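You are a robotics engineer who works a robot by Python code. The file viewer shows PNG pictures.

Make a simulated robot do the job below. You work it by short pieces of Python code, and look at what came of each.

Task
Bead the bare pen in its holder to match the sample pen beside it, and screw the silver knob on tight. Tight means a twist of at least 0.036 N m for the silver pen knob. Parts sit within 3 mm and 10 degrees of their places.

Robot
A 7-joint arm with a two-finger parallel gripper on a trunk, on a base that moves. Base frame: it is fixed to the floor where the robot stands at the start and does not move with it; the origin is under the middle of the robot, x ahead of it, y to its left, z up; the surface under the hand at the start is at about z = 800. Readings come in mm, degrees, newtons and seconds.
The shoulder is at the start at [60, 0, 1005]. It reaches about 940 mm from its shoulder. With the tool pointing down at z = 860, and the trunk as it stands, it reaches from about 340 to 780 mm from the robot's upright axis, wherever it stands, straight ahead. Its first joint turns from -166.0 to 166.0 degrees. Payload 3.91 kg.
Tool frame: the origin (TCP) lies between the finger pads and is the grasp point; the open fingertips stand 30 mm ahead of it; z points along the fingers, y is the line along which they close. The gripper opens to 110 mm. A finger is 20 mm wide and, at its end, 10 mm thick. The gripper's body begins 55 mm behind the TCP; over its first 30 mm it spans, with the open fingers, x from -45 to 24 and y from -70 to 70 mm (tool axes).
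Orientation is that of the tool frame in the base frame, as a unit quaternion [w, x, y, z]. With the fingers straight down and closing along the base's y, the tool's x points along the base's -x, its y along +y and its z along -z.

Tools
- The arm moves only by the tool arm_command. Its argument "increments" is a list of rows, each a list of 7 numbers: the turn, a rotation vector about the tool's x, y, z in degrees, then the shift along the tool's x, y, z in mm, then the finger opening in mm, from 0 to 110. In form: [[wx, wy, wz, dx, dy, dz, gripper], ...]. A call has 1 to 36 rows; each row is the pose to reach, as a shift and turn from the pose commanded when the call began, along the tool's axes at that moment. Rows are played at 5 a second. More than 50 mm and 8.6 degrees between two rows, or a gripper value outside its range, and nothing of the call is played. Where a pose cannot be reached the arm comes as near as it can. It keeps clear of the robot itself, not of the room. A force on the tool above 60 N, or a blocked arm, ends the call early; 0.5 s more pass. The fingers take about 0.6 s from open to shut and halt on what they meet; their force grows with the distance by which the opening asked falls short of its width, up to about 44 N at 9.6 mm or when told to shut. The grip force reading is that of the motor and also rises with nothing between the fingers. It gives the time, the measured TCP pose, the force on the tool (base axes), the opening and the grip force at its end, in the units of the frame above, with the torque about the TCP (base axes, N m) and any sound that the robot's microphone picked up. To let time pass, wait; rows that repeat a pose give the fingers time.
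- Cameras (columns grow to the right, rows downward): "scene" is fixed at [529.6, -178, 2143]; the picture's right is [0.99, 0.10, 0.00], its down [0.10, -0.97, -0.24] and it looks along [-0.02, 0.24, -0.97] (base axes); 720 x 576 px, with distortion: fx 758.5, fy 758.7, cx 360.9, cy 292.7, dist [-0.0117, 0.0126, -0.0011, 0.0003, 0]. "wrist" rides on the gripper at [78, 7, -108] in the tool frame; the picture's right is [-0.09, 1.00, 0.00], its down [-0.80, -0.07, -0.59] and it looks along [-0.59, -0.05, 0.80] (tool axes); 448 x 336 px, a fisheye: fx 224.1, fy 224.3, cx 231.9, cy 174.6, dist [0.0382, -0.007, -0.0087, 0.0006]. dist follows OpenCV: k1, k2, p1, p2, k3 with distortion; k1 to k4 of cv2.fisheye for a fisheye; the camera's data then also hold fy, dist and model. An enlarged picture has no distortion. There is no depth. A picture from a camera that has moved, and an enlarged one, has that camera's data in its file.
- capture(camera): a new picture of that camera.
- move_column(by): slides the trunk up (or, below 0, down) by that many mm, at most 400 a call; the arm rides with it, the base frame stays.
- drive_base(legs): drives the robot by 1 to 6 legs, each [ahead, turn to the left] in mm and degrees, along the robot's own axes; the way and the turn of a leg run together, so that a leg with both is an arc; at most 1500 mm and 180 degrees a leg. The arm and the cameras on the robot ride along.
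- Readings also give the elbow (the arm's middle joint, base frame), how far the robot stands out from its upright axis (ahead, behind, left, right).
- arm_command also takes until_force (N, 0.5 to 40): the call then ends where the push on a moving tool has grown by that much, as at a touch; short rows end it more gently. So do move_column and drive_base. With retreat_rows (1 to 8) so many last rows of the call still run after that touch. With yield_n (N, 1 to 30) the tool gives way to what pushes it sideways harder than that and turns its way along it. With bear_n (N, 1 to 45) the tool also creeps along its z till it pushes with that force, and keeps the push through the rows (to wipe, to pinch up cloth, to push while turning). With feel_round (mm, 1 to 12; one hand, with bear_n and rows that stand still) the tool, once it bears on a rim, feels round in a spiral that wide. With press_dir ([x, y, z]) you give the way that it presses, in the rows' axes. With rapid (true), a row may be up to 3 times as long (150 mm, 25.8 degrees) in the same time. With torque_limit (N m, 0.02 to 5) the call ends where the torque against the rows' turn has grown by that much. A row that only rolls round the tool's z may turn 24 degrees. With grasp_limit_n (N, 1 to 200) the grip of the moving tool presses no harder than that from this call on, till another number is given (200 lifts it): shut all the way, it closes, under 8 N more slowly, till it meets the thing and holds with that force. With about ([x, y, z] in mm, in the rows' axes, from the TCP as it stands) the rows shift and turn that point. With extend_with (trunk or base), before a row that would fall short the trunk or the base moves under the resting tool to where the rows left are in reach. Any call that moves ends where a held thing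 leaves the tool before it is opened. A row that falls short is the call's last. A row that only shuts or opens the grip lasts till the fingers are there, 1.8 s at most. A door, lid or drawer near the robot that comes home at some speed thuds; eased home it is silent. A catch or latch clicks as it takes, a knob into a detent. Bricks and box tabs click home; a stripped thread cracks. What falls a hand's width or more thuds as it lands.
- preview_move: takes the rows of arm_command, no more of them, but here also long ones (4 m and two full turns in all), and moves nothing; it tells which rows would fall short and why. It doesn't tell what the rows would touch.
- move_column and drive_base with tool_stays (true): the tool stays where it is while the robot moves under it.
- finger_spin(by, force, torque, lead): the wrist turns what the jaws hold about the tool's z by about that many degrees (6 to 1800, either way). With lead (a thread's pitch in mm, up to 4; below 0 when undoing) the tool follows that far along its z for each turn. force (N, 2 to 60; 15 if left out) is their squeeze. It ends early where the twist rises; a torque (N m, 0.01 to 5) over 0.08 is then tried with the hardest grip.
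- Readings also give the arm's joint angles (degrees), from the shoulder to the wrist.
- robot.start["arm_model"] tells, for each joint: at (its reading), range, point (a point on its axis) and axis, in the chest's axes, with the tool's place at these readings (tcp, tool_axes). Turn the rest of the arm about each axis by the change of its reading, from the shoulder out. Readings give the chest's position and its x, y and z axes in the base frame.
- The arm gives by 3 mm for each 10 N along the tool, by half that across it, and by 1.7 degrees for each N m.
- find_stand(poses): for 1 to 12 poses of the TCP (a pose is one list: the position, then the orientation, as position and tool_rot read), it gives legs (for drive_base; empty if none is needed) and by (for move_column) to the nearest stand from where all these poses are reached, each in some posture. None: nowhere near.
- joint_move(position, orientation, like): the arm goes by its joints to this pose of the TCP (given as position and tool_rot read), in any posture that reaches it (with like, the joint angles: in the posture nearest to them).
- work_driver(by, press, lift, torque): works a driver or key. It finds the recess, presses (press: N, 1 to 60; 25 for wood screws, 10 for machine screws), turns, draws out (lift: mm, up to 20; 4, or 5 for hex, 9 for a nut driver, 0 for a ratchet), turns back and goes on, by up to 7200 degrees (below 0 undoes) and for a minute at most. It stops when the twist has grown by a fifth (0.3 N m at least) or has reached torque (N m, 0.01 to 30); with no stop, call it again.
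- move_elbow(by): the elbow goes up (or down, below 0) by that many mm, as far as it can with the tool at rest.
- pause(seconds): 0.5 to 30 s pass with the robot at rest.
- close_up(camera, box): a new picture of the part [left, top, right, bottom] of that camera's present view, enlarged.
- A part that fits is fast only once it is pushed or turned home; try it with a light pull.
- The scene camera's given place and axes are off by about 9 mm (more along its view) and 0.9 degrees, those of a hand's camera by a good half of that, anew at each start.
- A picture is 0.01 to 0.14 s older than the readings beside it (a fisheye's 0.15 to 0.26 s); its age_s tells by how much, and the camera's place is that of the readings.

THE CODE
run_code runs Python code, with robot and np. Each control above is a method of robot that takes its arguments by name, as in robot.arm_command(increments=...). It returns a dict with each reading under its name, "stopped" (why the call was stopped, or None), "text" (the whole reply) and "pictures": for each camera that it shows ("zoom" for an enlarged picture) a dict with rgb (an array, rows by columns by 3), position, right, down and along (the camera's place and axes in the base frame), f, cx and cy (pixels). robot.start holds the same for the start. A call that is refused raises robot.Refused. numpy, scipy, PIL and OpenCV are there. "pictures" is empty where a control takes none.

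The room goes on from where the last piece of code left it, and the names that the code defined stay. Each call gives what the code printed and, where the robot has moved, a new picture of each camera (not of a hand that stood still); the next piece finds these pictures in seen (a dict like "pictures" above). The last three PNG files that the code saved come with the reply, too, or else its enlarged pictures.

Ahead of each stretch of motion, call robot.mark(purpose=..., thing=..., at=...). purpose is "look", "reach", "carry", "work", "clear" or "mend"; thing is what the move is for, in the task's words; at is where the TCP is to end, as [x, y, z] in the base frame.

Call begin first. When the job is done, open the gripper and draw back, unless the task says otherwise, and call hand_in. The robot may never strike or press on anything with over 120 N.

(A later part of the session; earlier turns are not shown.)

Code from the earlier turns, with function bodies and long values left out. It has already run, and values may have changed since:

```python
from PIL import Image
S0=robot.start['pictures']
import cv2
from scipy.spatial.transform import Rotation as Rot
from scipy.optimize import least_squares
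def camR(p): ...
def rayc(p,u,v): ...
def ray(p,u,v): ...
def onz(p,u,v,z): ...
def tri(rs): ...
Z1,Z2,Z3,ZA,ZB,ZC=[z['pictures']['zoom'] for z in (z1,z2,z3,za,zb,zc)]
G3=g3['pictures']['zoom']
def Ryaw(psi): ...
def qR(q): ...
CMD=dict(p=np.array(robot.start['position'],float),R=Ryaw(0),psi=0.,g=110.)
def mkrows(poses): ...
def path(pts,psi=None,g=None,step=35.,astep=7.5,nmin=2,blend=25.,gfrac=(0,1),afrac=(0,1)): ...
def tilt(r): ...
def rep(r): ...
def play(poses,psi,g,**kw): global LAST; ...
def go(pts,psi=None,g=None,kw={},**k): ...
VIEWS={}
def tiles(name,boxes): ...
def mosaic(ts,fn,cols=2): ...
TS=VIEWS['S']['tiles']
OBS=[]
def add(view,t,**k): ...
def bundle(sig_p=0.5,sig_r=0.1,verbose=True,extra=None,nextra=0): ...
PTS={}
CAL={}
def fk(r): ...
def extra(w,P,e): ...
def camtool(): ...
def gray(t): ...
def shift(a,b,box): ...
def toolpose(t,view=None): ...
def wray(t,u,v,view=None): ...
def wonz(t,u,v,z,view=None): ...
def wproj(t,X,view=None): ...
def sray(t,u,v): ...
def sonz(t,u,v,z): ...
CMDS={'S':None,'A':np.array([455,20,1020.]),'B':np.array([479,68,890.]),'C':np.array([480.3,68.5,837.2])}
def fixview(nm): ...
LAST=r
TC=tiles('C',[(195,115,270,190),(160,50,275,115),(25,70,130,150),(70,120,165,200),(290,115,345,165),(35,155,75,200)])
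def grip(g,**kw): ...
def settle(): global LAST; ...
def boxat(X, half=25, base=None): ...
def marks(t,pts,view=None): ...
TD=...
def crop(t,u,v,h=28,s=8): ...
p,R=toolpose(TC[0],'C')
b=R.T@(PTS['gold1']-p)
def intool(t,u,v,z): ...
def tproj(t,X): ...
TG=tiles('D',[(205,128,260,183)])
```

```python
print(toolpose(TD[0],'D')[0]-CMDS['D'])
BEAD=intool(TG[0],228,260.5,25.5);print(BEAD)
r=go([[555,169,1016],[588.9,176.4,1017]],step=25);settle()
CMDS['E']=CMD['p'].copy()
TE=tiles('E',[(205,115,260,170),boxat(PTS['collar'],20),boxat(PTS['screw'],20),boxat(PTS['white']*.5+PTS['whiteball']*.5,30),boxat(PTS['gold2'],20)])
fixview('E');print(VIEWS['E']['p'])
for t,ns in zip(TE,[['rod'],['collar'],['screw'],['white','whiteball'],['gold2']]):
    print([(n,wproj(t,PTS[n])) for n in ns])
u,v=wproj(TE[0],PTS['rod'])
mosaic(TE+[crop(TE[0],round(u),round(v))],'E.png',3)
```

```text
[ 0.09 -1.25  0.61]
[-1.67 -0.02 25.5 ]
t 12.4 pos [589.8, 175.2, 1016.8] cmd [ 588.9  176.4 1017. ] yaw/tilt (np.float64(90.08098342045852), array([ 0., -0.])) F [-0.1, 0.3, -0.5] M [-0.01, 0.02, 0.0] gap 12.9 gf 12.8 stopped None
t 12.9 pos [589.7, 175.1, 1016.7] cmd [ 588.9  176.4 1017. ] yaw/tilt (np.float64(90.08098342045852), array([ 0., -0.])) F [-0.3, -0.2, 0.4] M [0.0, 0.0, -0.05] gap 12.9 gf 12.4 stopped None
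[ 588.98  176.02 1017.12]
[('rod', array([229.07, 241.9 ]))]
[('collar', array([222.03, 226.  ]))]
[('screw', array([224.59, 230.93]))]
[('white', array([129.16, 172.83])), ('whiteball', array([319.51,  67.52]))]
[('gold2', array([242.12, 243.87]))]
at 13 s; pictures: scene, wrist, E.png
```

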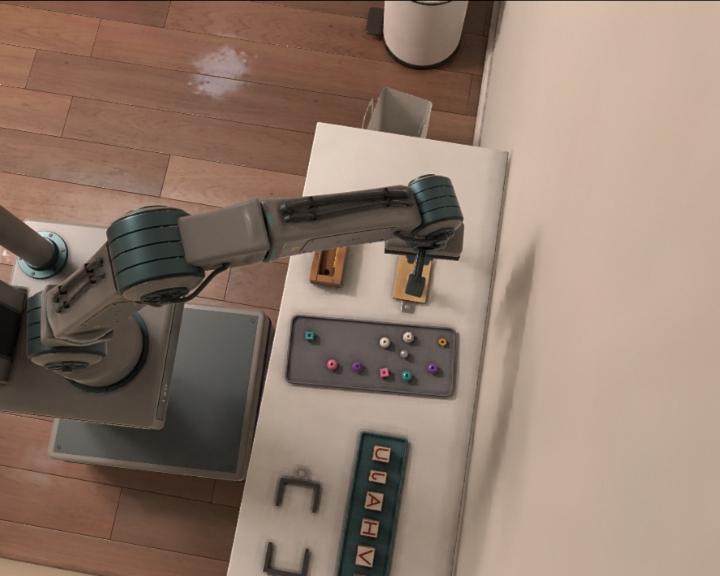

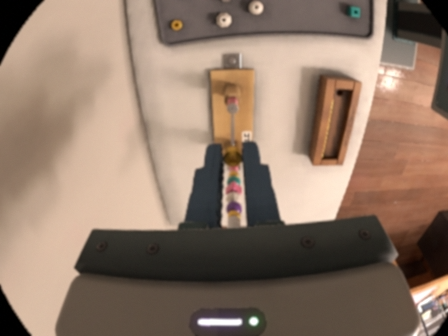

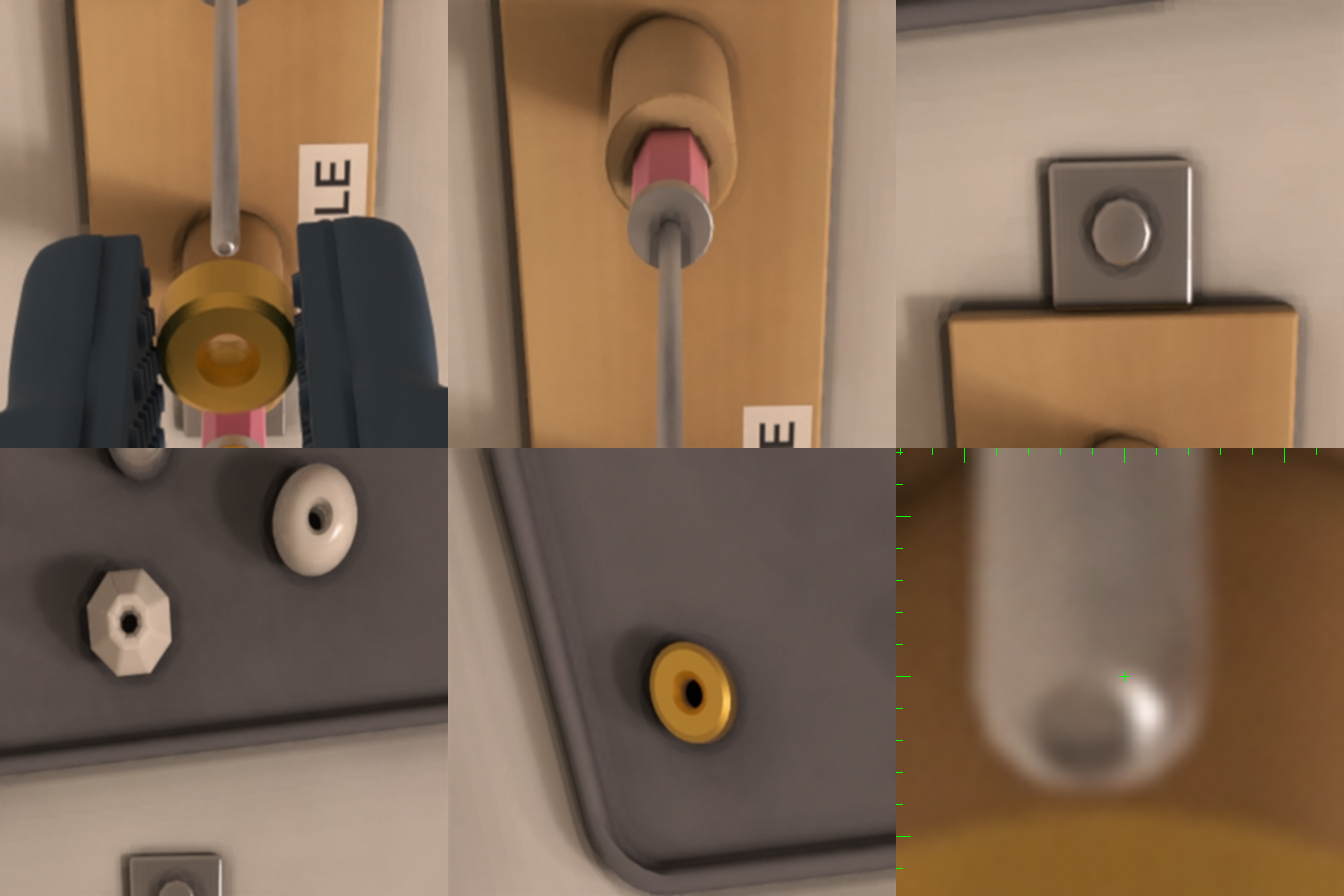

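```python
add('E',TE[0],rod=(224.3,248));add('E',TE[1],collar=(670-448,229.5));add('E',TE[2],screw=(1120-896,232))
add('E',TE[3],white=(129,622-448),whiteball=(319.5,517-448));add('E',TE[4],gold2=(689-448,692.5-448))
def extra2(w,P,e): return extra(w,P,e)+list((P['rod']-P['collar'])[:2]/0.4)
bundle(sig_p=0.4,sig_r=0.1,extra=extra2,nextra=3)
p,R=toolpose(TC[0],'C');b=R.T@(PTS['gold1']-p);print('gold1 in tool at grasp',b)
p,R=toolpose(TE[0],'E');rt=R.T@(PTS['rod']-p);print(p,'rod in tool',rt,intool(TE[0],224.3,248,rt[2]))
print('bead',intool(TE[0],228,359.5,b[2]-0.15),intool(TG[0],228,260.5,b[2]-0.15))
```

```text
cost 26.88661149166617 wrist [ 0.05  0.38 -0.47 -1.4  -5.46  0.52] +- [0.11 0.13 0.1  0.35 0.44 0.78] scene [-0.11 -0.1  -0.5   4.67  3.98  9.17] extra [ 0.48  0.81 -0.02] [0.14 0.15 0.5 ]
 view A [ 0.04 -0.02 -0.   -0.04 -0.06  0.2 ]
 view B [-0.01  0.15 -0.34  0.34  0.09 -0.13]
 view C [ 0.04 -0.08  0.04 -0.28  0.18  0.03]
 view D [-0.07 -0.04  0.15  0.03 -0.1   0.07]
 view E [-0.01 -0.02  0.02 -0.07 -0.12 -0.17]
 view S [ 0.05 -0.01 -0.02  0.04 -0.01 -0.06]
  collar [589.01 178.5  885.87] +- [0.42 0.68 1.16]
  gold1 [480.11  68.68 812.21] +- [0.32 0.52 1.01]
  gold2 [653.58  78.16 812.19] +- [0.51 0.66 1.01]
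  pink [555.84  11.62 818.06] +- [0.43 0.5  0.95]
  pinkball [462.06  16.02 819.58] +- [0.34 0.46 0.97]
  purpfac [506.88  17.01 819.76] +- [0.34 0.47 0.98]
  purple [639.77  29.02 819.58] +- [0.51 0.62 0.97]
  rod [589.23 178.59 968.25] +- [0.39 0.67 0.97]
  screw [586.31 136.31 805.46] +- [0.44 0.64 1.07]
  teal [595.9   10.19 819.55] +- [0.46 0.55 0.95]
  tealcube [416.34  62.82 817.98] +- [0.36 0.5  0.94]
  white [592.17  79.85 819.76] +- [0.41 0.57 0.97]
  whiteball [550.72  65.89 819.54] +- [0.35 0.53 0.95]
 worst [('C', 'pink', np.float64(1.7)), ('B', 'purpfac', np.float64(1.6)), ('scene', 'pink', np.float64(1.2)), ('B', 'pinkball', np.float64(1.2)), ('A', 'screw', np.float64(1.1)), ('A', 'pink', np.float64(1.0))]
gold1 in tool at grasp [-0.54 -0.43 25.61]
[ 588.92  175.89 1016.94] rod in tool [-2.63 -0.29 48.69] [-2.67 -0.36 48.69]
bead [-1.58 -0.   25.46] [-1.64 -0.01 25.46]
at 13 s; pictures: none, as the robot has not moved
```

```python
def line(zs,xy,g=None):
    g=CMD['g'] if g is None else g
    return [(np.array([xy[0],xy[1],z]),CMD['R'],g) for z in zs]
xy=(589.25,177.4)
r=play(line([1011,1006,1002,999,996,992,988],xy),90,0,until_force=4)
settle()
t=tiles('E2',[(205,115,260,170)])[0];print(fk(LAST))
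print(intool(t,228,359.5,25.46))
mosaic([t],'E2.png',1)
```

```text
t 14.8 pos [589.7, 178.9, 989.4] cmd [589.25 177.4  988.  ] yaw/tilt (np.float64(90.08098342045852), array([ 0., -0.])) F [-0.5, -0.5, -0.5] M [0.01, -0.01, 0.03] gap 12.9 gf 12.8 stopped None
t 15.3 pos [589.5, 178.8, 989.7] cmd [589.25 177.4  988.  ] yaw/tilt (np.float64(90.08098342045852), array([ 0., -0.])) F [-0.1, 0.5, 0.0] M [0.02, 0.0, -0.01] gap 12.9 gf 12.5 stopped None
[589.11 178.13 988.53]
[-1.58 -0.   25.46]
at 15 s; pictures: scene, wrist, E2.png
```

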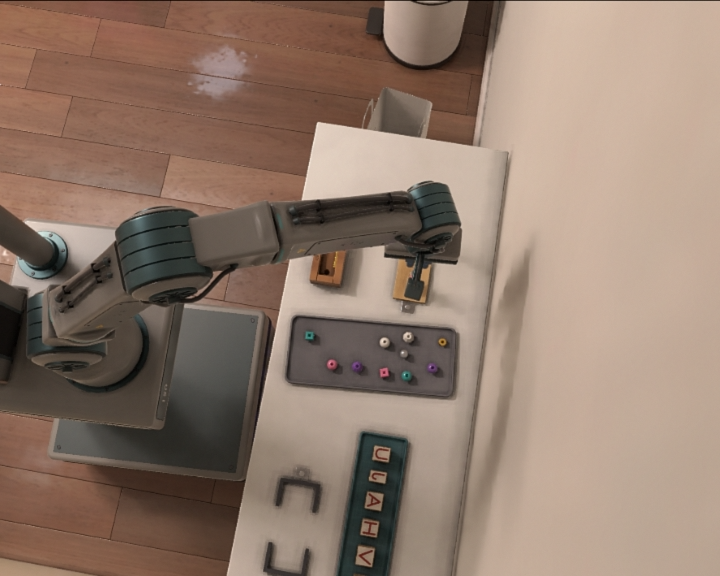

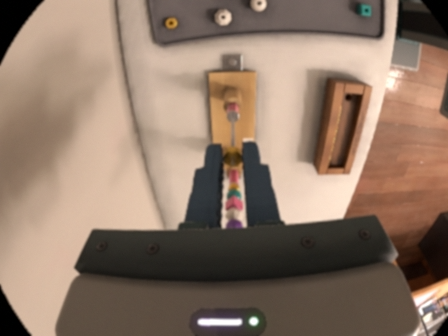

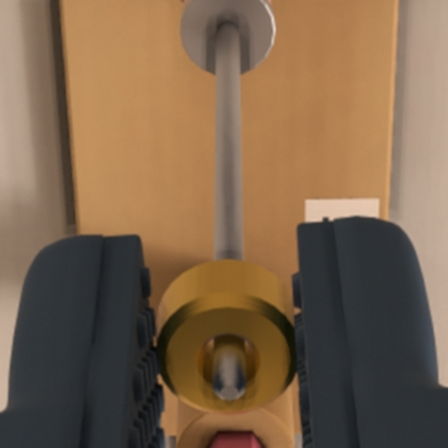

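```python
oc,Rc=camtool();e=Rc@rayc(t,229.5,392);print('tip in tool',oc+e*(-1.6-oc[0])/e[0])
r=play(line([980,970,960,950,940,930,922],xy),90,0,until_force=5)
if not r['stopped']:
    robot.mark(purpose='clear',thing='first gold spacer bead',at=[589.25,177.4,1015])
    r=grip(24)
t=tiles('E3',[(205,115,260,170)])[0];print(fk(LAST))
mosaic([t],'E2.png',1)
```

```text
tip in tool [-1.6   0.1  20.07]
t 18.5 pos [589.8, 175.4, 923.0] cmd [589.25 177.4  922.  ] yaw/tilt (np.float64(90.08098342045852), array([ 0., -0.])) F [0.4, 0.0, -0.2] M [-0.01, -0.05, 0.04] gap 12.9 gf 12.7 stopped None
t 19.0 pos [589.9, 175.5, 922.8] cmd [589.25 177.4  922.  ] yaw/tilt (np.float64(90.08098342045852), array([ 0., -0.])) F [-0.4, 0.4, 0.1] M [0.01, 0.01, 0.0] gap 23.8 gf 0.0 stopped None
[589.16 176.32 921.76]
at 19 s; pictures: scene, wrist, E2.png
```

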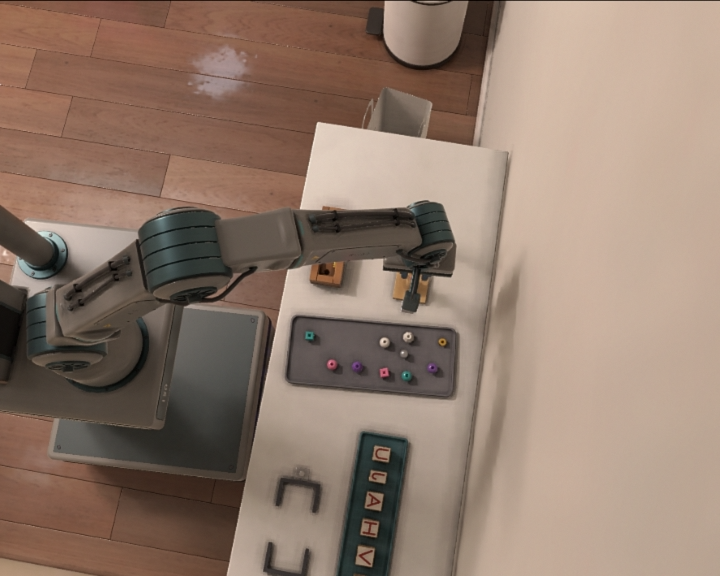

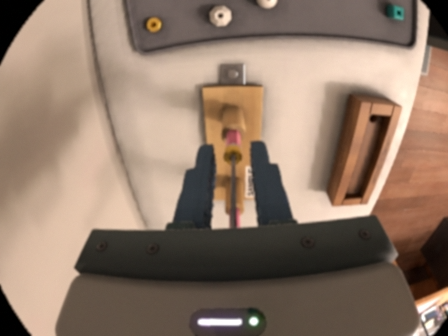

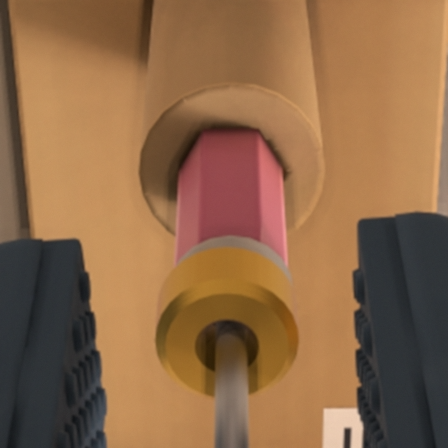

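```python
robot.mark(purpose='reach',thing='teal round bead',at=[595.9,10.6,837.2])
r=go([[589.5,135,955],[595.9,10.6,885],[595.9,10.6,837.2]],g=28,gfrac=(0.2,0.25),blend=30)
def bview(nm,extra_boxes=[]):
    CMDS[nm]=CMD['p'].copy()
    T=tiles(nm,[(200,120,265,185)]+extra_boxes);fixview(nm);return T
T=bview('T0');p,R=toolpose(T[0]);print(p,R.T@(PTS['teal']-p),wproj(T[0],PTS['teal']))
mosaic(T,'T.png',1)
```

```text
t 21.3 pos [594.9, 10.7, 837.1] cmd [595.9  10.6 837.2] yaw/tilt (np.float64(90.0), array([0., 0.])) F [0.7, 0.1, 0.3] M [0.0, -0.01, -0.01] gap 27.9 gf 0.1 stopped None
[595.3    9.48 837.92] [-0.69 -0.57 18.38] [221.61 310.  ]
at 21 s; pictures: scene, wrist, T.png
```

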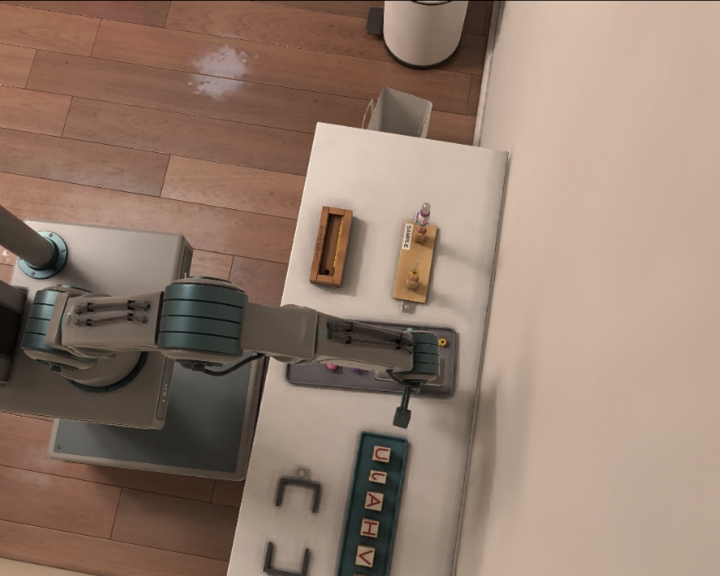

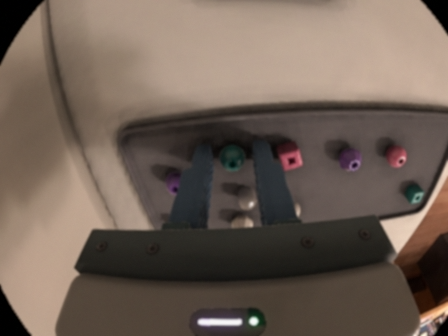

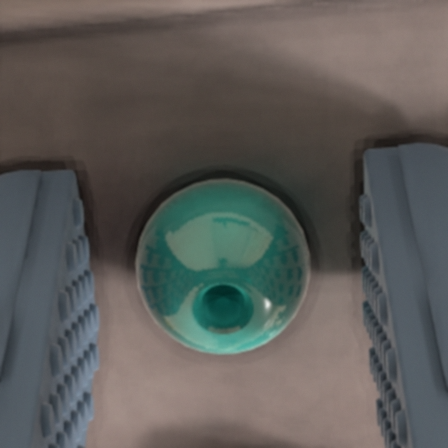

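```python
r=grip(0)
T=bview('T1',[boxat(PTS['pink'],25),boxat((PTS['purpfac']+PTS['pinkball'])/2,42),boxat(PTS['purple'],20)]);p,R=toolpose(T[0]);print(p,R.T@(PTS['teal']-p),wproj(T[0],PTS['teal']))
print(wproj(T[1],PTS['pink']),wproj(T[2],PTS['purpfac']),wproj(T[2],PTS['pinkball']),wproj(T[3],PTS['purple']))
mosaic(T,'T.png',2)
s=robot.close_up(camera='scene',box=[385,195,455,305])['pictures']['zoom'];Image.fromarray(s['rgb']).save('sc.png')
```

```text
t 22.6 pos [596.4, 9.0, 838.7] cmd [595.9  10.6 837.2] yaw/tilt (np.float64(90.0), array([0., 0.])) F [0.0, -0.3, 0.1] M [0.0, -0.01, 0.01] gap 16.8 gf 12.9 stopped None
[595.93   9.66 838.24] [-0.52  0.06 18.69] [227.78 306.35]
[216.15 229.27] [ 67.47 242.06] [295.55 223.64] [232.58 216.39]
at 23 s; pictures: scene, wrist, T.png, sc.png
```

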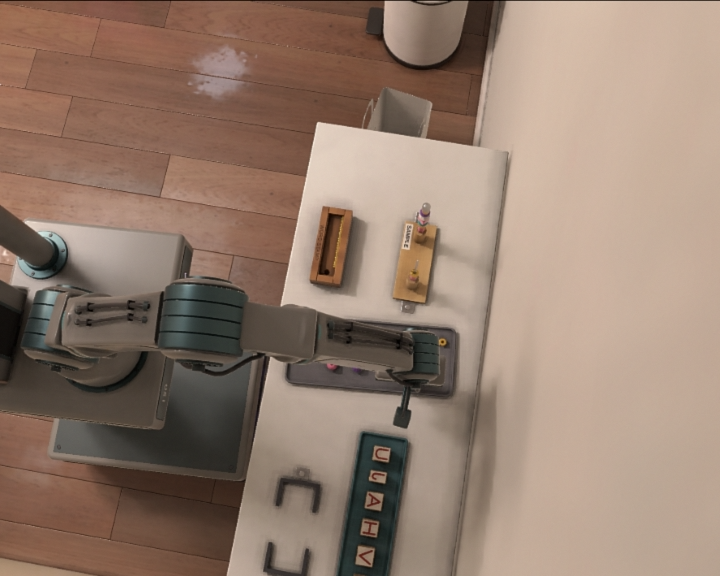

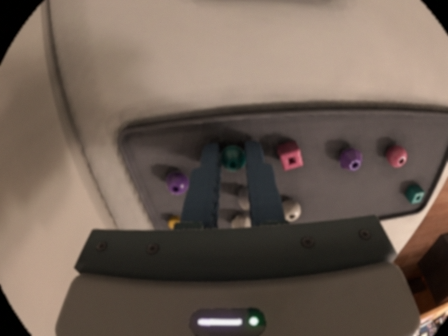

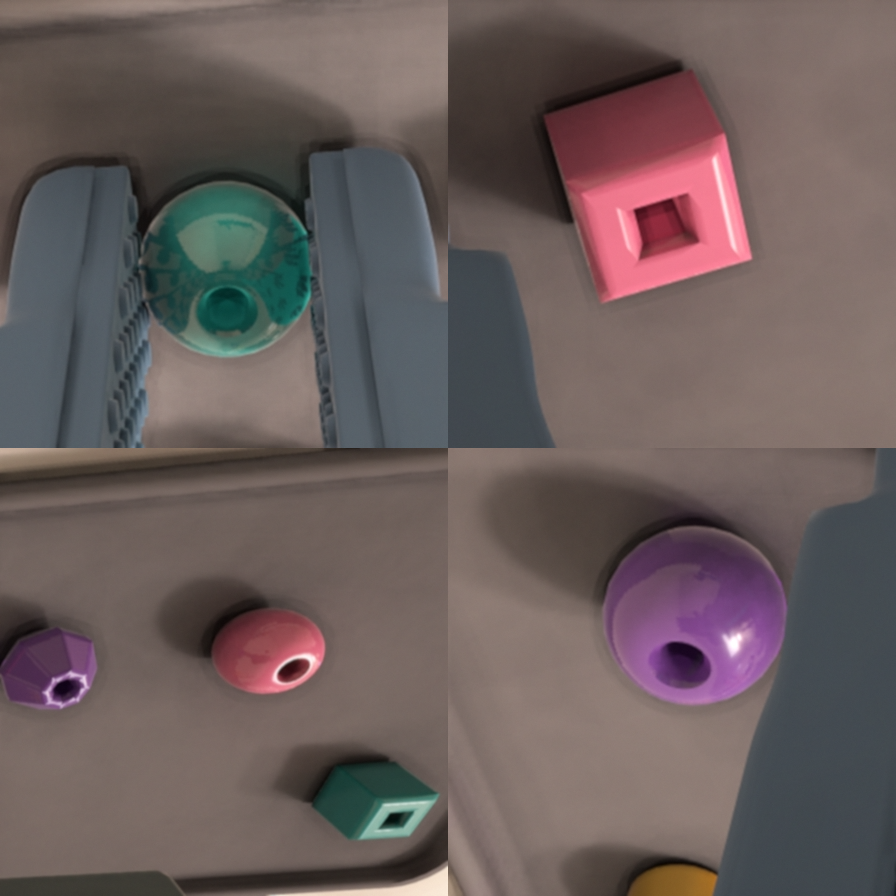

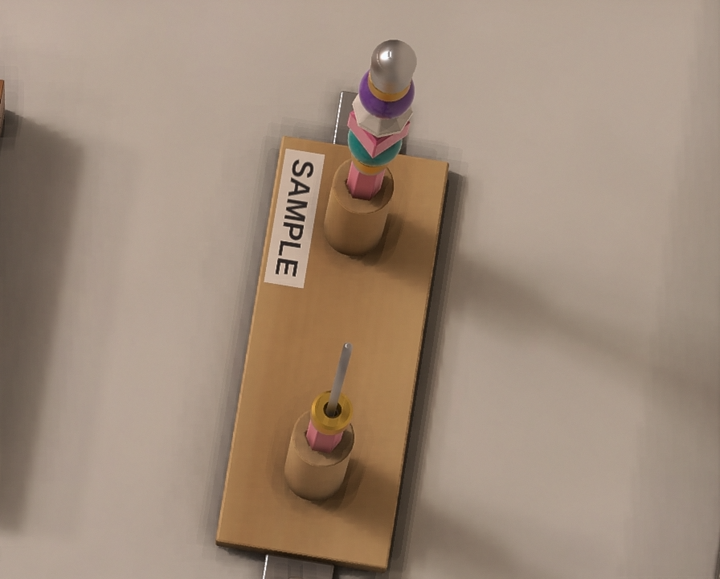

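```python
add('T1',T[1],pink=(214,228));add('T1',T[2],purpfac=(66,241),pinkball=(293,222),tealcube=(397,371));add('T1',T[3],purple=(232,217));add('T1',T[0],teal=(227,310))
bundle(sig_p=0.4,sig_r=0.1,extra=extra2,nextra=3)
p,R=toolpose(T[0],'T1');b=R.T@(PTS['teal']-p);print(b,intool(T[0],227,310,b[2]),intool(T[0],226.5,269,b[2]+7.4))
BZ=b[2];BEAD=intool(T[0],226.5,269,b[2]+7.4)
robot.mark(purpose='carry',thing='teal round bead',at=[589.2,178,930])
tgt=PTS['rod']-Ryaw(90)@BEAD+[0.1,0.4,0]
print(tgt)
r=go([[595.5,12,890],[tgt[0]+1,135,1015],[tgt[0],tgt[1],1017.5]],blend=40);settle()
T=bview('T2');p,R=toolpose(T[0]);u,v=wproj(T[0],PTS['rod']);print(p,u,v)
mosaic([T[0],crop(T[0],round(u),round(v))],'T.png',2)
```

```text
cost 30.00933357852786 wrist [ 0.04  0.42 -0.47 -1.53 -5.49  0.57] +- [0.1  0.1  0.09 0.29 0.43 0.78] scene [-0.1  -0.15 -0.54  5.73  3.86  9.29] extra [ 0.48  0.8  -0.02] [0.14 0.15 0.5 ]
 view A [ 0.02 -0.03  0.02 -0.02 -0.09  0.2 ]
 view B [-0.01  0.14 -0.3   0.38  0.1  -0.15]
 view C [ 0.04 -0.09  0.07 -0.27  0.19 -0.01]
 view D [-0.06 -0.05  0.17  0.04 -0.08  0.08]
 view E [ 0.   -0.03  0.03 -0.05 -0.08 -0.16]
 view S [ 0.03  0.   -0.01  0.06 -0.05 -0.1 ]
 view T1 [ 0.    0.05 -0.09 -0.09 -0.04  0.04]
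  collar [588.98 178.68 885.73] +- [0.38 0.63 1.12]
  gold1 [480.1   68.78 812.03] +- [0.28 0.48 0.93]
  gold2 [653.59  78.38 812.01] +- [0.43 0.58 0.92]
  pink [555.9   11.72 817.89] +- [0.31 0.45 0.86]
  pinkball [462.11  16.07 819.36] +- [0.29 0.43 0.87]
  purpfac [506.95  17.09 819.54] +- [0.28 0.43 0.87]
  purple [639.85  29.2  819.39] +- [0.4  0.53 0.88]
  rod [589.24 178.76 968.13] +- [0.37 0.62 0.95]
  screw [586.26 136.49 805.31] +- [0.38 0.57 1.  ]
  teal [595.95  10.44 819.42] +- [0.34 0.48 0.87]
  tealcube [416.29  62.83 817.85] +- [0.33 0.47 0.87]
  white [592.19  80.03 819.57] +- [0.34 0.51 0.87]
  whiteball [550.73  66.02 819.41] +- [0.3  0.47 0.88]
 worst [('C', 'pink', np.float64(1.8)), ('B', 'purpfac', np.float64(1.6)), ('T1', 'teal', np.float64(1.5)), ('C', 'teal', np.float64(1.5)), ('B', 'pinkball', np.float64(1.2)), ('A', 'screw', np.float64(1.1))]
[-0.82 -0.08 18.86] [-1.06 -0.07 18.86] [-0.95 -0.08 26.26]
[589.27 178.21 994.38]
t 25.0 pos [589.7, 178.5, 1019.7] cmd [ 589.27  178.21 1017.5 ] yaw/tilt (np.float64(90.0), array([0., 0.])) F [-0.4, -0.1, -0.3] M [-0.02, 0.0, -0.02] gap 16.8 gf 11.9 stopped None
t 25.5 pos [590.0, 178.2, 1019.3] cmd [ 589.27  178.21 1017.5 ] yaw/tilt (np.float64(90.0), array([0., 0.])) F [-0.1, -1.0, -1.0] M [-0.03, 0.01, -0.01] gap 16.8 gf 13.2 stopped None
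[ 589.23  178.05 1018.79] 225.5164815065986 153.7071832316361
at 26 s; pictures: scene, wrist, T.png
```

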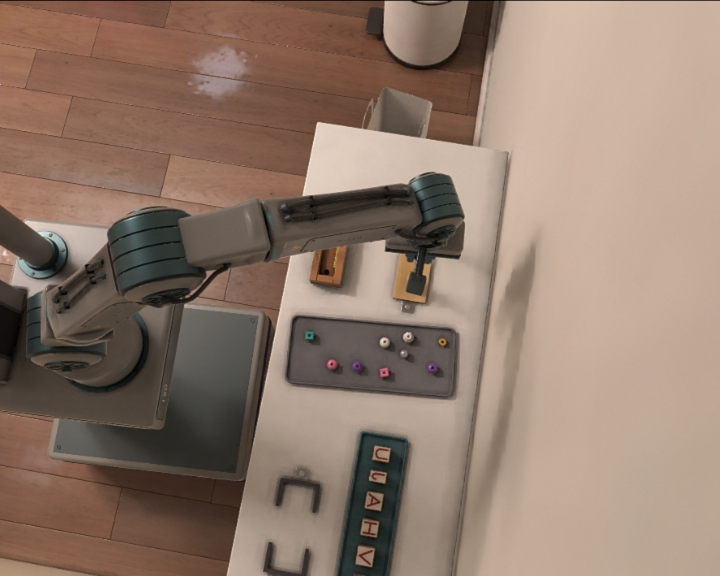

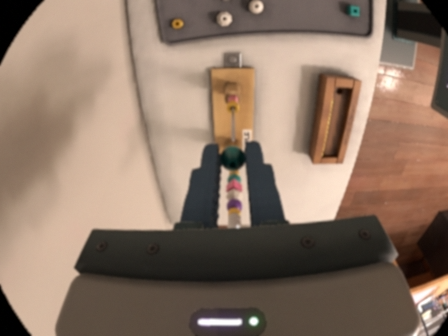

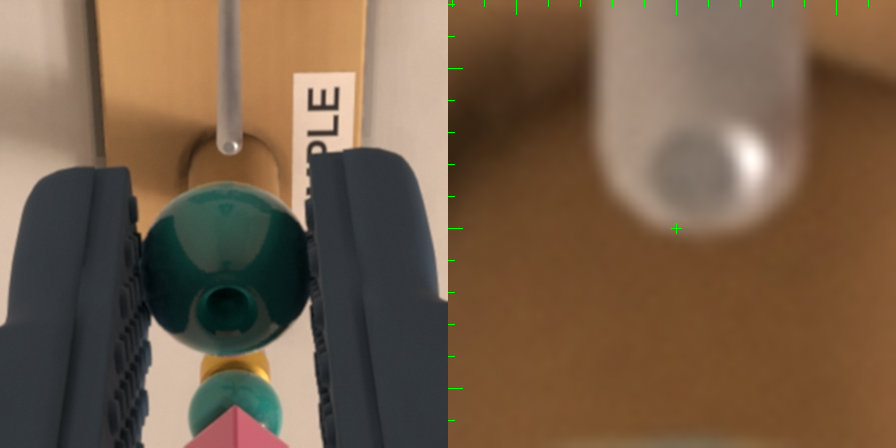

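```python
def offset(t,tipuv,bead,ztcp):
    rt=intool(t,*tipuv,ztcp-PTS['rod'][2]);d=CMD['R']@(rt-bead);print('rod in tool',rt,'bead',bead,'shift',d[:2]);return CMD['p'][:2]+d[:2]
BEAD=intool(T[0],226.5,268,BZ+7.4)
xy=offset(T[0],(228.8,147.2),BEAD,1018.4);print(xy)
r=play(line([1011,1006,1002,999,995,990,981,971,961,951,941,934,929.5],xy),90,0,until_force=4)
t=tiles('T3',[(200,120,265,185)])[0];print(fk(LAST))
mosaic([t],'T.png',1)
```

```text
rod in tool [ 0.36  0.4  50.27] bead [-0.83 -0.07 26.26] shift [-0.47 -1.19]
[588.8  177.02]
t 29.7 pos [589.3, 176.2, 929.3] cmd [588.8  177.02 929.5 ] yaw/tilt (np.float64(90.0), array([0., 0.])) F [0.0, 0.4, -0.3] M [0.01, 0.02, -0.01] gap 16.8 gf 12.2 stopped None
[589.05 176.85 929.78]
at 30 s; pictures: scene, wrist, T.png
```

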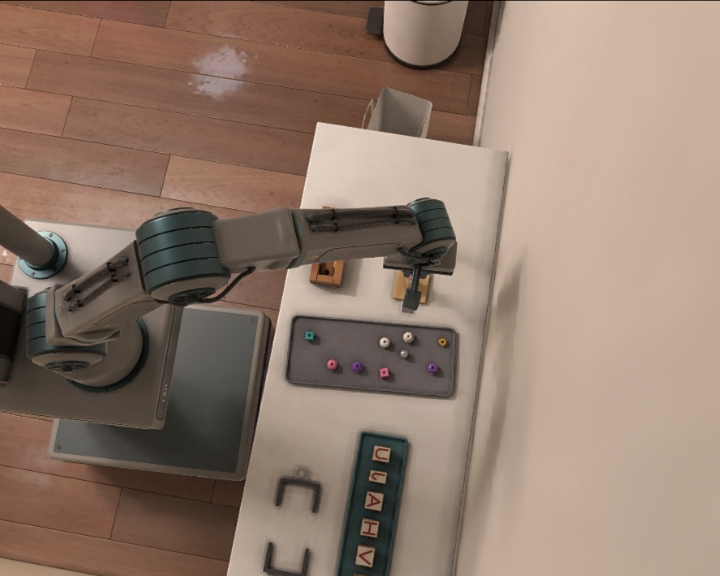

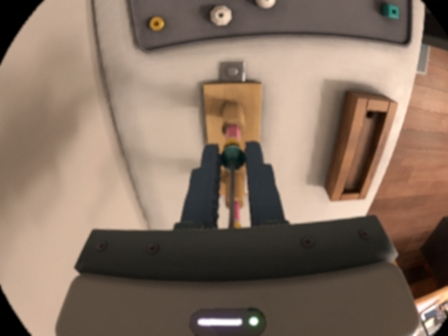

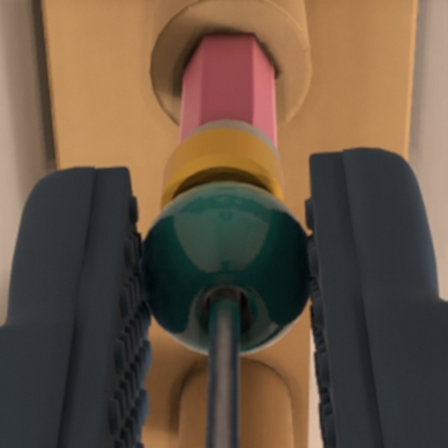

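```python
def ang(a,b): d=b-a;return np.degrees(np.arctan2(d[1],d[0]))
c=[sonz(ZA,u,v,908) for u,v in [(276,273),(331,346),(409,296)]];print(np.array(c),ang(c[0],c[2]),ang(c[0],c[1]),ang(c[1],c[2]))
w=[sonz(ZA,u,v,928) for u,v in [(285,233),(298,271),(342,301),(394,291),(418,250)]];print(np.array(w),[ang(w[i],w[i+1])%45 for i in range(4)])
t=VIEWS['T1']['tiles'][1]
c=[wonz(t,u-448,v,817,'T1') for u,v in [(566,181),(724,134),(752,258),(602,301)]];print(np.array(c),[ang(c[i],c[(i+1)%4])%90 for i in range(4)])
w=[sonz(ZC,u,v,812.5) for u,v in [(314,99),(347,102),(369,130),(366,164),(338,187),(305,184),(283,156),(287,121)]];print([ang(w[i],w[i+4])%45 for i in range(4)],np.mean(w,0),np.linalg.norm(w[0]-w[4]))
sa=robot.close_up(camera='scene',box=[410,200,438,236])['pictures']['zoom']
mosaic([crop(ZA,345,270,100,4),crop(VIEWS['E']['tiles'][3],129,174,66,6)],'T.png',2)
```

```text
[[584.79 270.97 908.  ]
 [594.   260.43 908.  ]
 [604.87 269.54 908.  ]] -4.076826415211957 -48.84929724429336 39.96449228259114
[[584.74 270.15 928.  ]
 [587.18 264.48 928.  ]
 [594.03 260.56 928.  ]
 [601.49 262.94 928.  ]
 [604.44 269.67 928.  ]] [np.float64(23.305590648460864), np.float64(15.20607019926505), np.float64(17.709298558335306), np.float64(21.34675638625332)]
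[[564.5    6.64 817.  ]
 [551.15   2.94 817.  ]
 [547.23  16.16 817.  ]
 [560.52  19.93 817.  ]] [np.float64(15.492734379191603), np.float64(16.48740071189809), np.float64(15.844765177824444), np.float64(16.677636665938053)]
[np.float64(20.54014208472907), np.float64(23.845852469765404), np.float64(23.283467657462268), np.float64(22.177011509709246)] [592.62  79.84 812.5 ] 20.007978201499785
at 30 s; pictures: T.png
```

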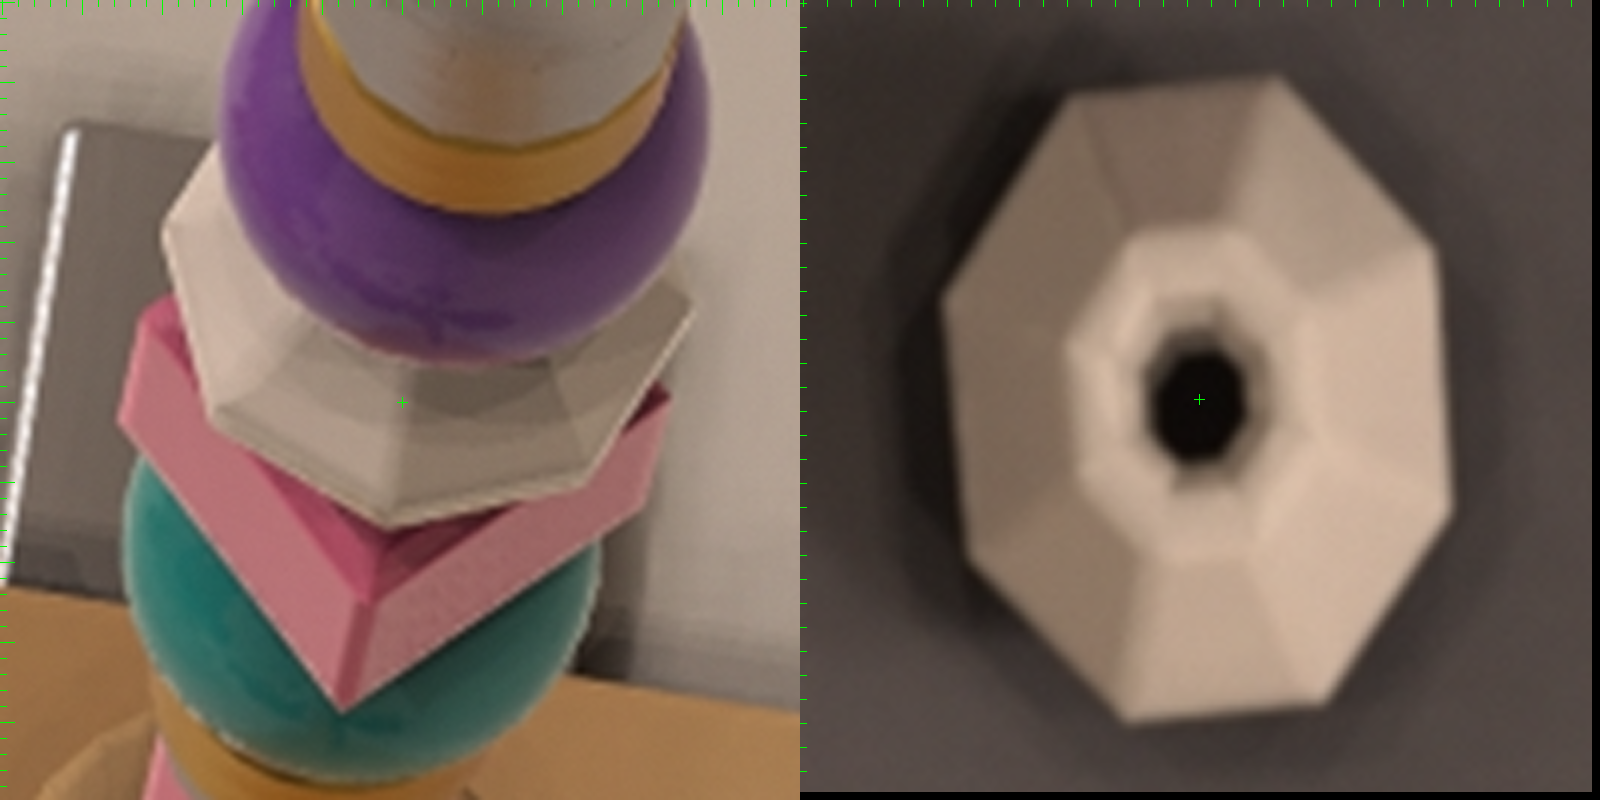

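```python
robot.mark(purpose='clear',thing='teal round bead',at=[588.8,177,929.5])
r=grip(27)
robot.mark(purpose='reach',thing='pink cube bead',at=[555.9,12,837.2])
r=go([[588,130,960],[555.9,12.0,885],[555.9,12.0,837.2]],psi=106,g=24,gfrac=(0.3,0.301),afrac=(0.2,0.8),blend=30)
T=bview('P0');p,R=toolpose(T[0]);print(p,R.T@(PTS['pink']-p),wproj(T[0],PTS['pink']))
mosaic(T,'T.png',1)
```

```text
t 30.3 pos [589.3, 176.4, 929.2] cmd [588.8  177.02 929.5 ] yaw/tilt (np.float64(90.0), array([0., 0.])) F [-0.2, 0.9, 0.3] M [0.03, 0.01, 0.02] gap 26.8 gf 0.1 stopped None
t 32.6 pos [556.7, 12.0, 837.2] cmd [555.9  12.  837.2] yaw/tilt (np.float64(106.0081494552486), array([ 0.09, -0.07])) F [-0.3, 0.0, 0.8] M [-0.02, 0.02, -0.04] gap 23.6 gf 0.1 stopped None
[556.26  12.27 837.06] [ 0.42  0.52 19.17] [231.83 295.38]
at 33 s; pictures: scene, wrist, T.png
```

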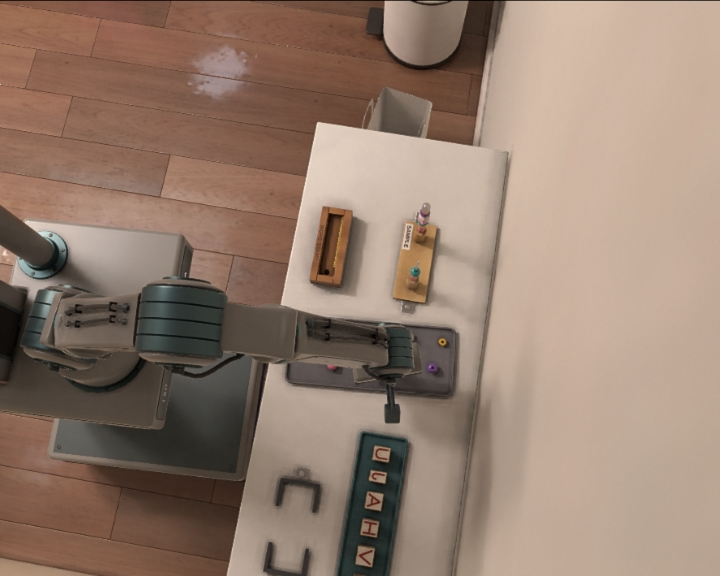

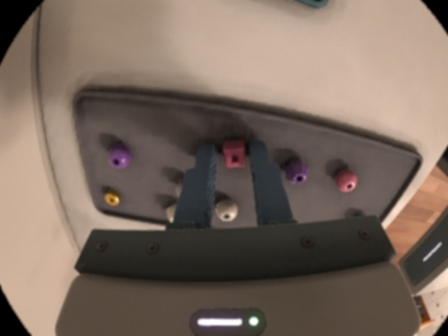

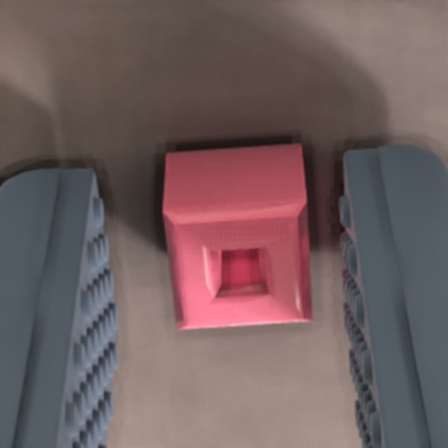

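```python
T2=tiles('P0',[boxat(PTS['purple'],20),boxat((PTS['purpfac']+PTS['pinkball'])/2,45),boxat(PTS['whiteball'],20)]);fixview('P0')
print(wproj(T2[0],PTS['purple']),wproj(T2[1],PTS['purpfac']),wproj(T2[1],PTS['pinkball']),wproj(T2[2],PTS['whiteball']))
mosaic([marks(t,list(PTS.values())) for t in T2],'T.png',3)
print(fk(LAST),LAST['joint angles'],LAST['chest position'],T2[0]['pos0'],T2[0]['position'])
```

```text
[235.89 227.23] [ 81.85 199.52] [321.88 234.31] [225.91 219.66]
[556.45  12.7  836.51] [6.6, 35.8, 10.5, 106.5, -10.0, 38.5, -96.2] [-0.3, 0.0, 1005.4] [572.2 -63.6 946.1] [571.12 -64.01 945.81]
at 33 s; pictures: T.png
```

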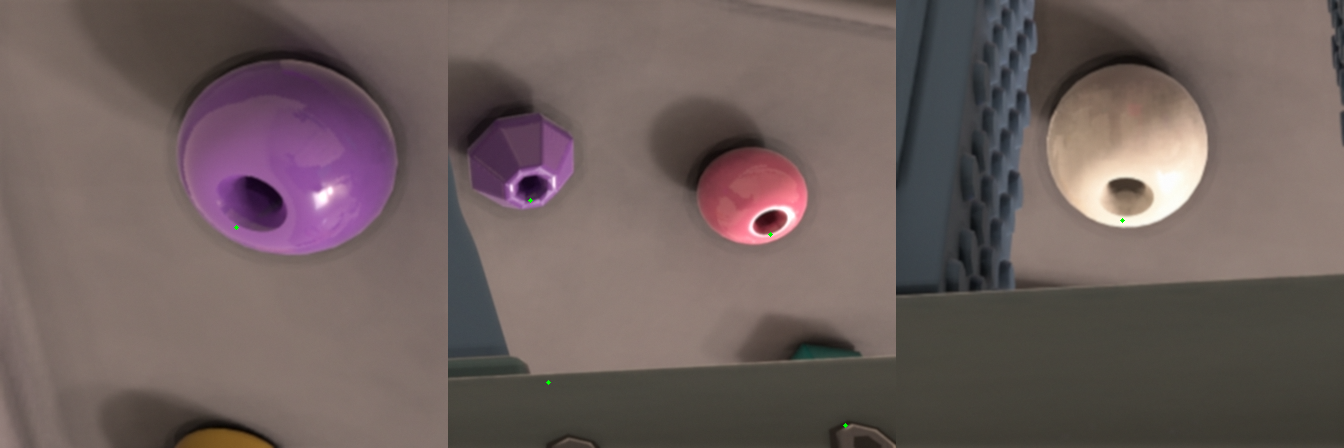

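```python
def pnp(obs,sp=3.,sr=0.1):
    w=CAL['w'];Rw=Rot.from_rotvec(w[:3],degrees=True).as_matrix()
    def res(x):
        out=[]
        for t,n,u,v in obs:
            R=camR(t);o=t['position']+R@w[3:]+x[3:];RR=Rot.from_rotvec(x[:3],degrees=True).as_matrix()@R@Rw
            q=RR.T@(PTS[n]-o);q/=np.linalg.norm(q);out+=list(np.degrees(q-rayc(t,u,v))/0.06)
        return np.r_[out,x[:3]/sr,x[3:]/sp]
    s=least_squares(res,np.zeros(6));print('pnp',s.x,'cost',s.cost);return s.x
pnp([(T2[0],'purple',251,203),(T2[1],'purpfac',85,187),(T2[1],'pinkball',322,222),(T2[2],'whiteball',231,196),(T[0],'pink',239,272)])
r=grip(0)
T=bview('P1',[boxat(PTS['purple'],20),boxat((PTS['purpfac']+PTS['pinkball'])/2,45),boxat(PTS['gold2'],20)])
p,R=toolpose(T[0]);print(p,R.T@(PTS['pink']-p),wproj(T[0],PTS['pink']))
mosaic([marks(t,list(PTS.values())) for t in T],'T.png',2)
```

```text
pnp [ 0.02 -0.01  0.03  0.48  1.29  2.13] cost 1.9955092005802162
t 33.8 pos [556.9, 12.4, 837.0] cmd [555.9  12.  837.2] yaw/tilt (np.float64(106.0081494552486), array([ 0.09, -0.07])) F [1.0, -0.1, -0.4] M [0.01, 0.0, -0.01] gap 13.6 gf 14.3 stopped None
[556.38  12.44 836.96] [ 0.54  0.67 19.07] [233.31 294.83]
at 34 s; pictures: scene, wrist, T.png
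```

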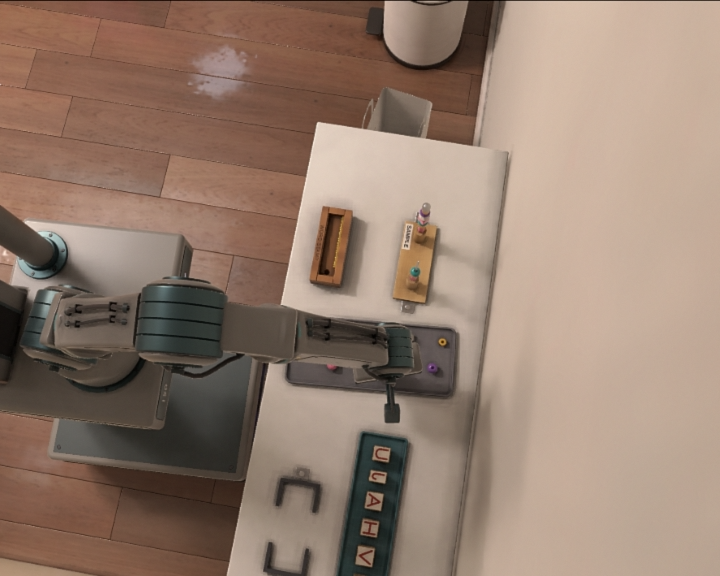

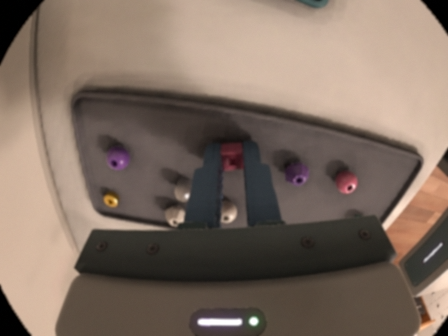

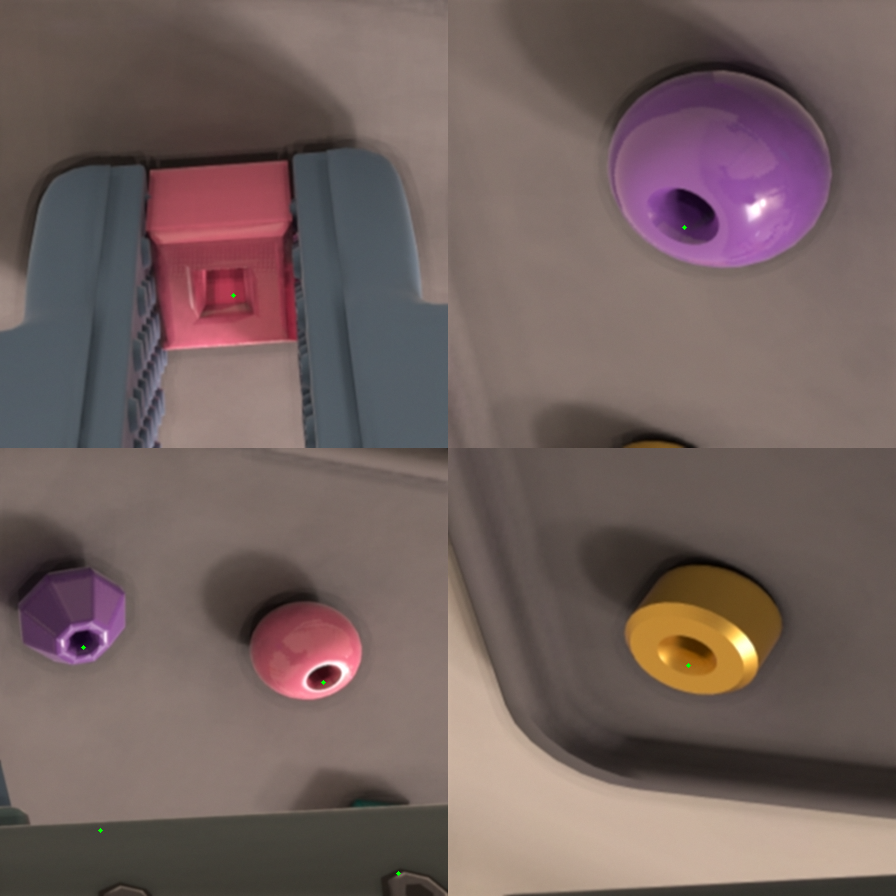

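```python
x=pnp([(T[1],'purple',235,216),(T[2],'purpfac',83,192),(T[2],'pinkball',324,229),(T[3],'gold2',239,207)],sp=1)
BZ=p[2]+x[5]-PTS['pink'][2];print(BZ)
c=np.array([intool(T[0],u,v,BZ+0.8) for u,v in [(147,238),(292,230),(297,341),(164,349)]]);print(c,c.mean(0))
BEAD=intool(T[0],226,291.5,BZ);print(BEAD)
robot.mark(purpose='carry',thing='pink cube bead',at=[589,178,944])
tgt=PTS['rod']-Ryaw(131)@BEAD+[-0.2,-0.3,0];print(tgt)
r=go([[557,15,890],[tgt[0]-4,135,1015],[tgt[0],tgt[1],1017.5]],psi=131,afrac=(0.15,0.85),blend=40);settle()
T=bview('P2',[boxat(PTS['screw'],20),boxat(PTS['gold2'],20)]);p,R=toolpose(T[0]);u,v=wproj(T[0],PTS['rod']);print(p,u,v)
mosaic([T[0],crop(T[0],round(u),round(v))]+[marks(t,list(PTS.values())) for t in T[1:]],'T.png',2)
```

```text
pnp [ 0.03  0.01 -0.01 -0.22  0.88  0.41] cost 1.773717188468153
19.47747234353551
[[ 6.93 -7.2  20.28]
 [ 6.73  6.79 20.28]
 [-6.33  6.65 20.28]
 [-6.25 -6.88 20.28]] [ 0.27 -0.16 20.28]
[ 0.72 -0.03 19.48]
[588.55 178.98 987.6 ]
t 36.3 pos [588.1, 177.0, 1018.2] cmd [ 588.55  178.98 1017.5 ] yaw/tilt (np.float64(130.81799899694803), array([ 0., -0.])) F [-0.3, 0.4, -0.1] M [-0.01, -0.02, -0.02] gap 13.6 gf 14.6 stopped None
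t 36.8 pos [588.1, 176.8, 1018.3] cmd [ 588.55  178.98 1017.5 ] yaw/tilt (np.float64(130.81799899694803), array([ 0., -0.])) F [-0.6, 0.1, -0.7] M [-0.05, 0.03, 0.03] gap 13.6 gf 14.7 stopped None
[ 588.16  177.33 1018.38] 210.37580476044923 153.67821274861683
at 37 s; pictures: scene, wrist, T.png
```

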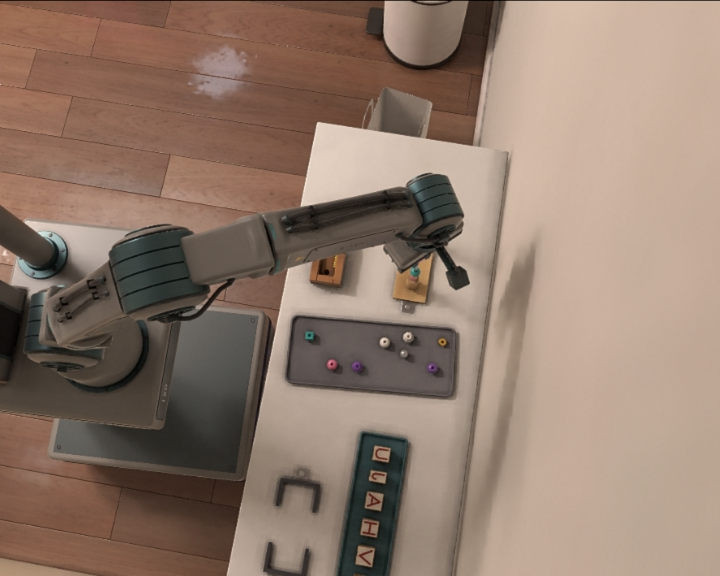

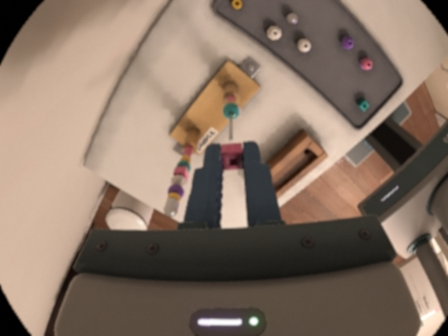

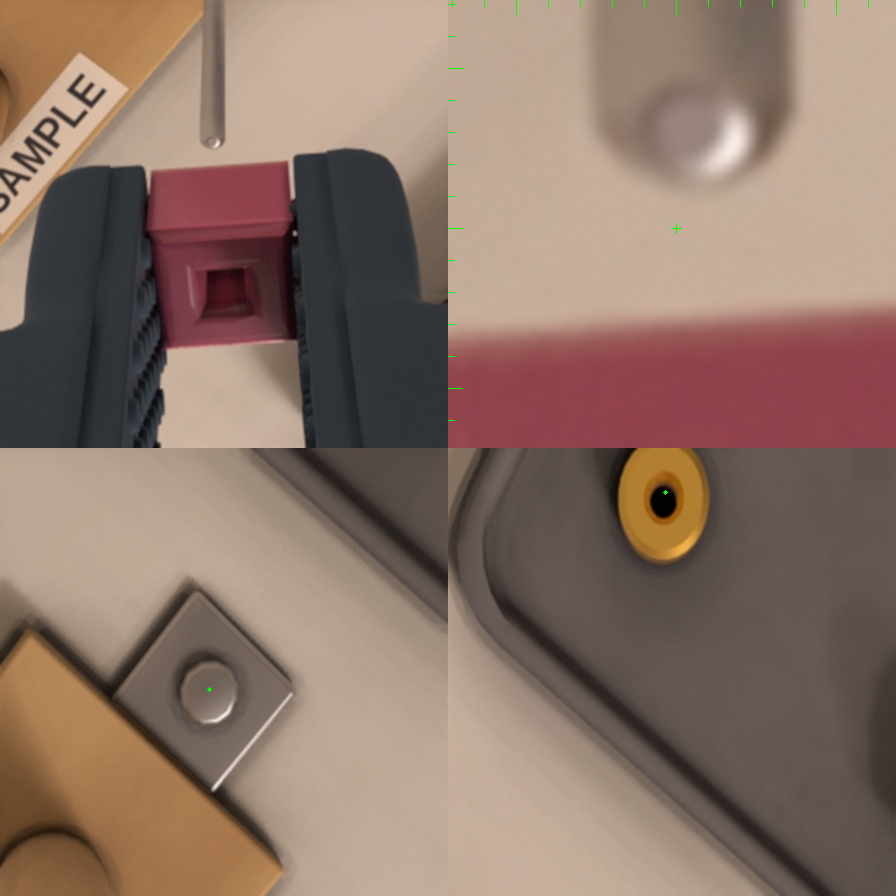

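```python
T2=tiles('P2',[boxat((PTS['white']+PTS['whiteball'])/2,30),boxat((PTS['purpfac']+PTS['pinkball'])/2,25),boxat(PTS['tealcube'],20),(145,140,215,220)]);fixview('P2')
mosaic([marks(t,list(PTS.values())) for t in T2],'T.png',2)
```

```text
at 37 s; pictures: T.png
```

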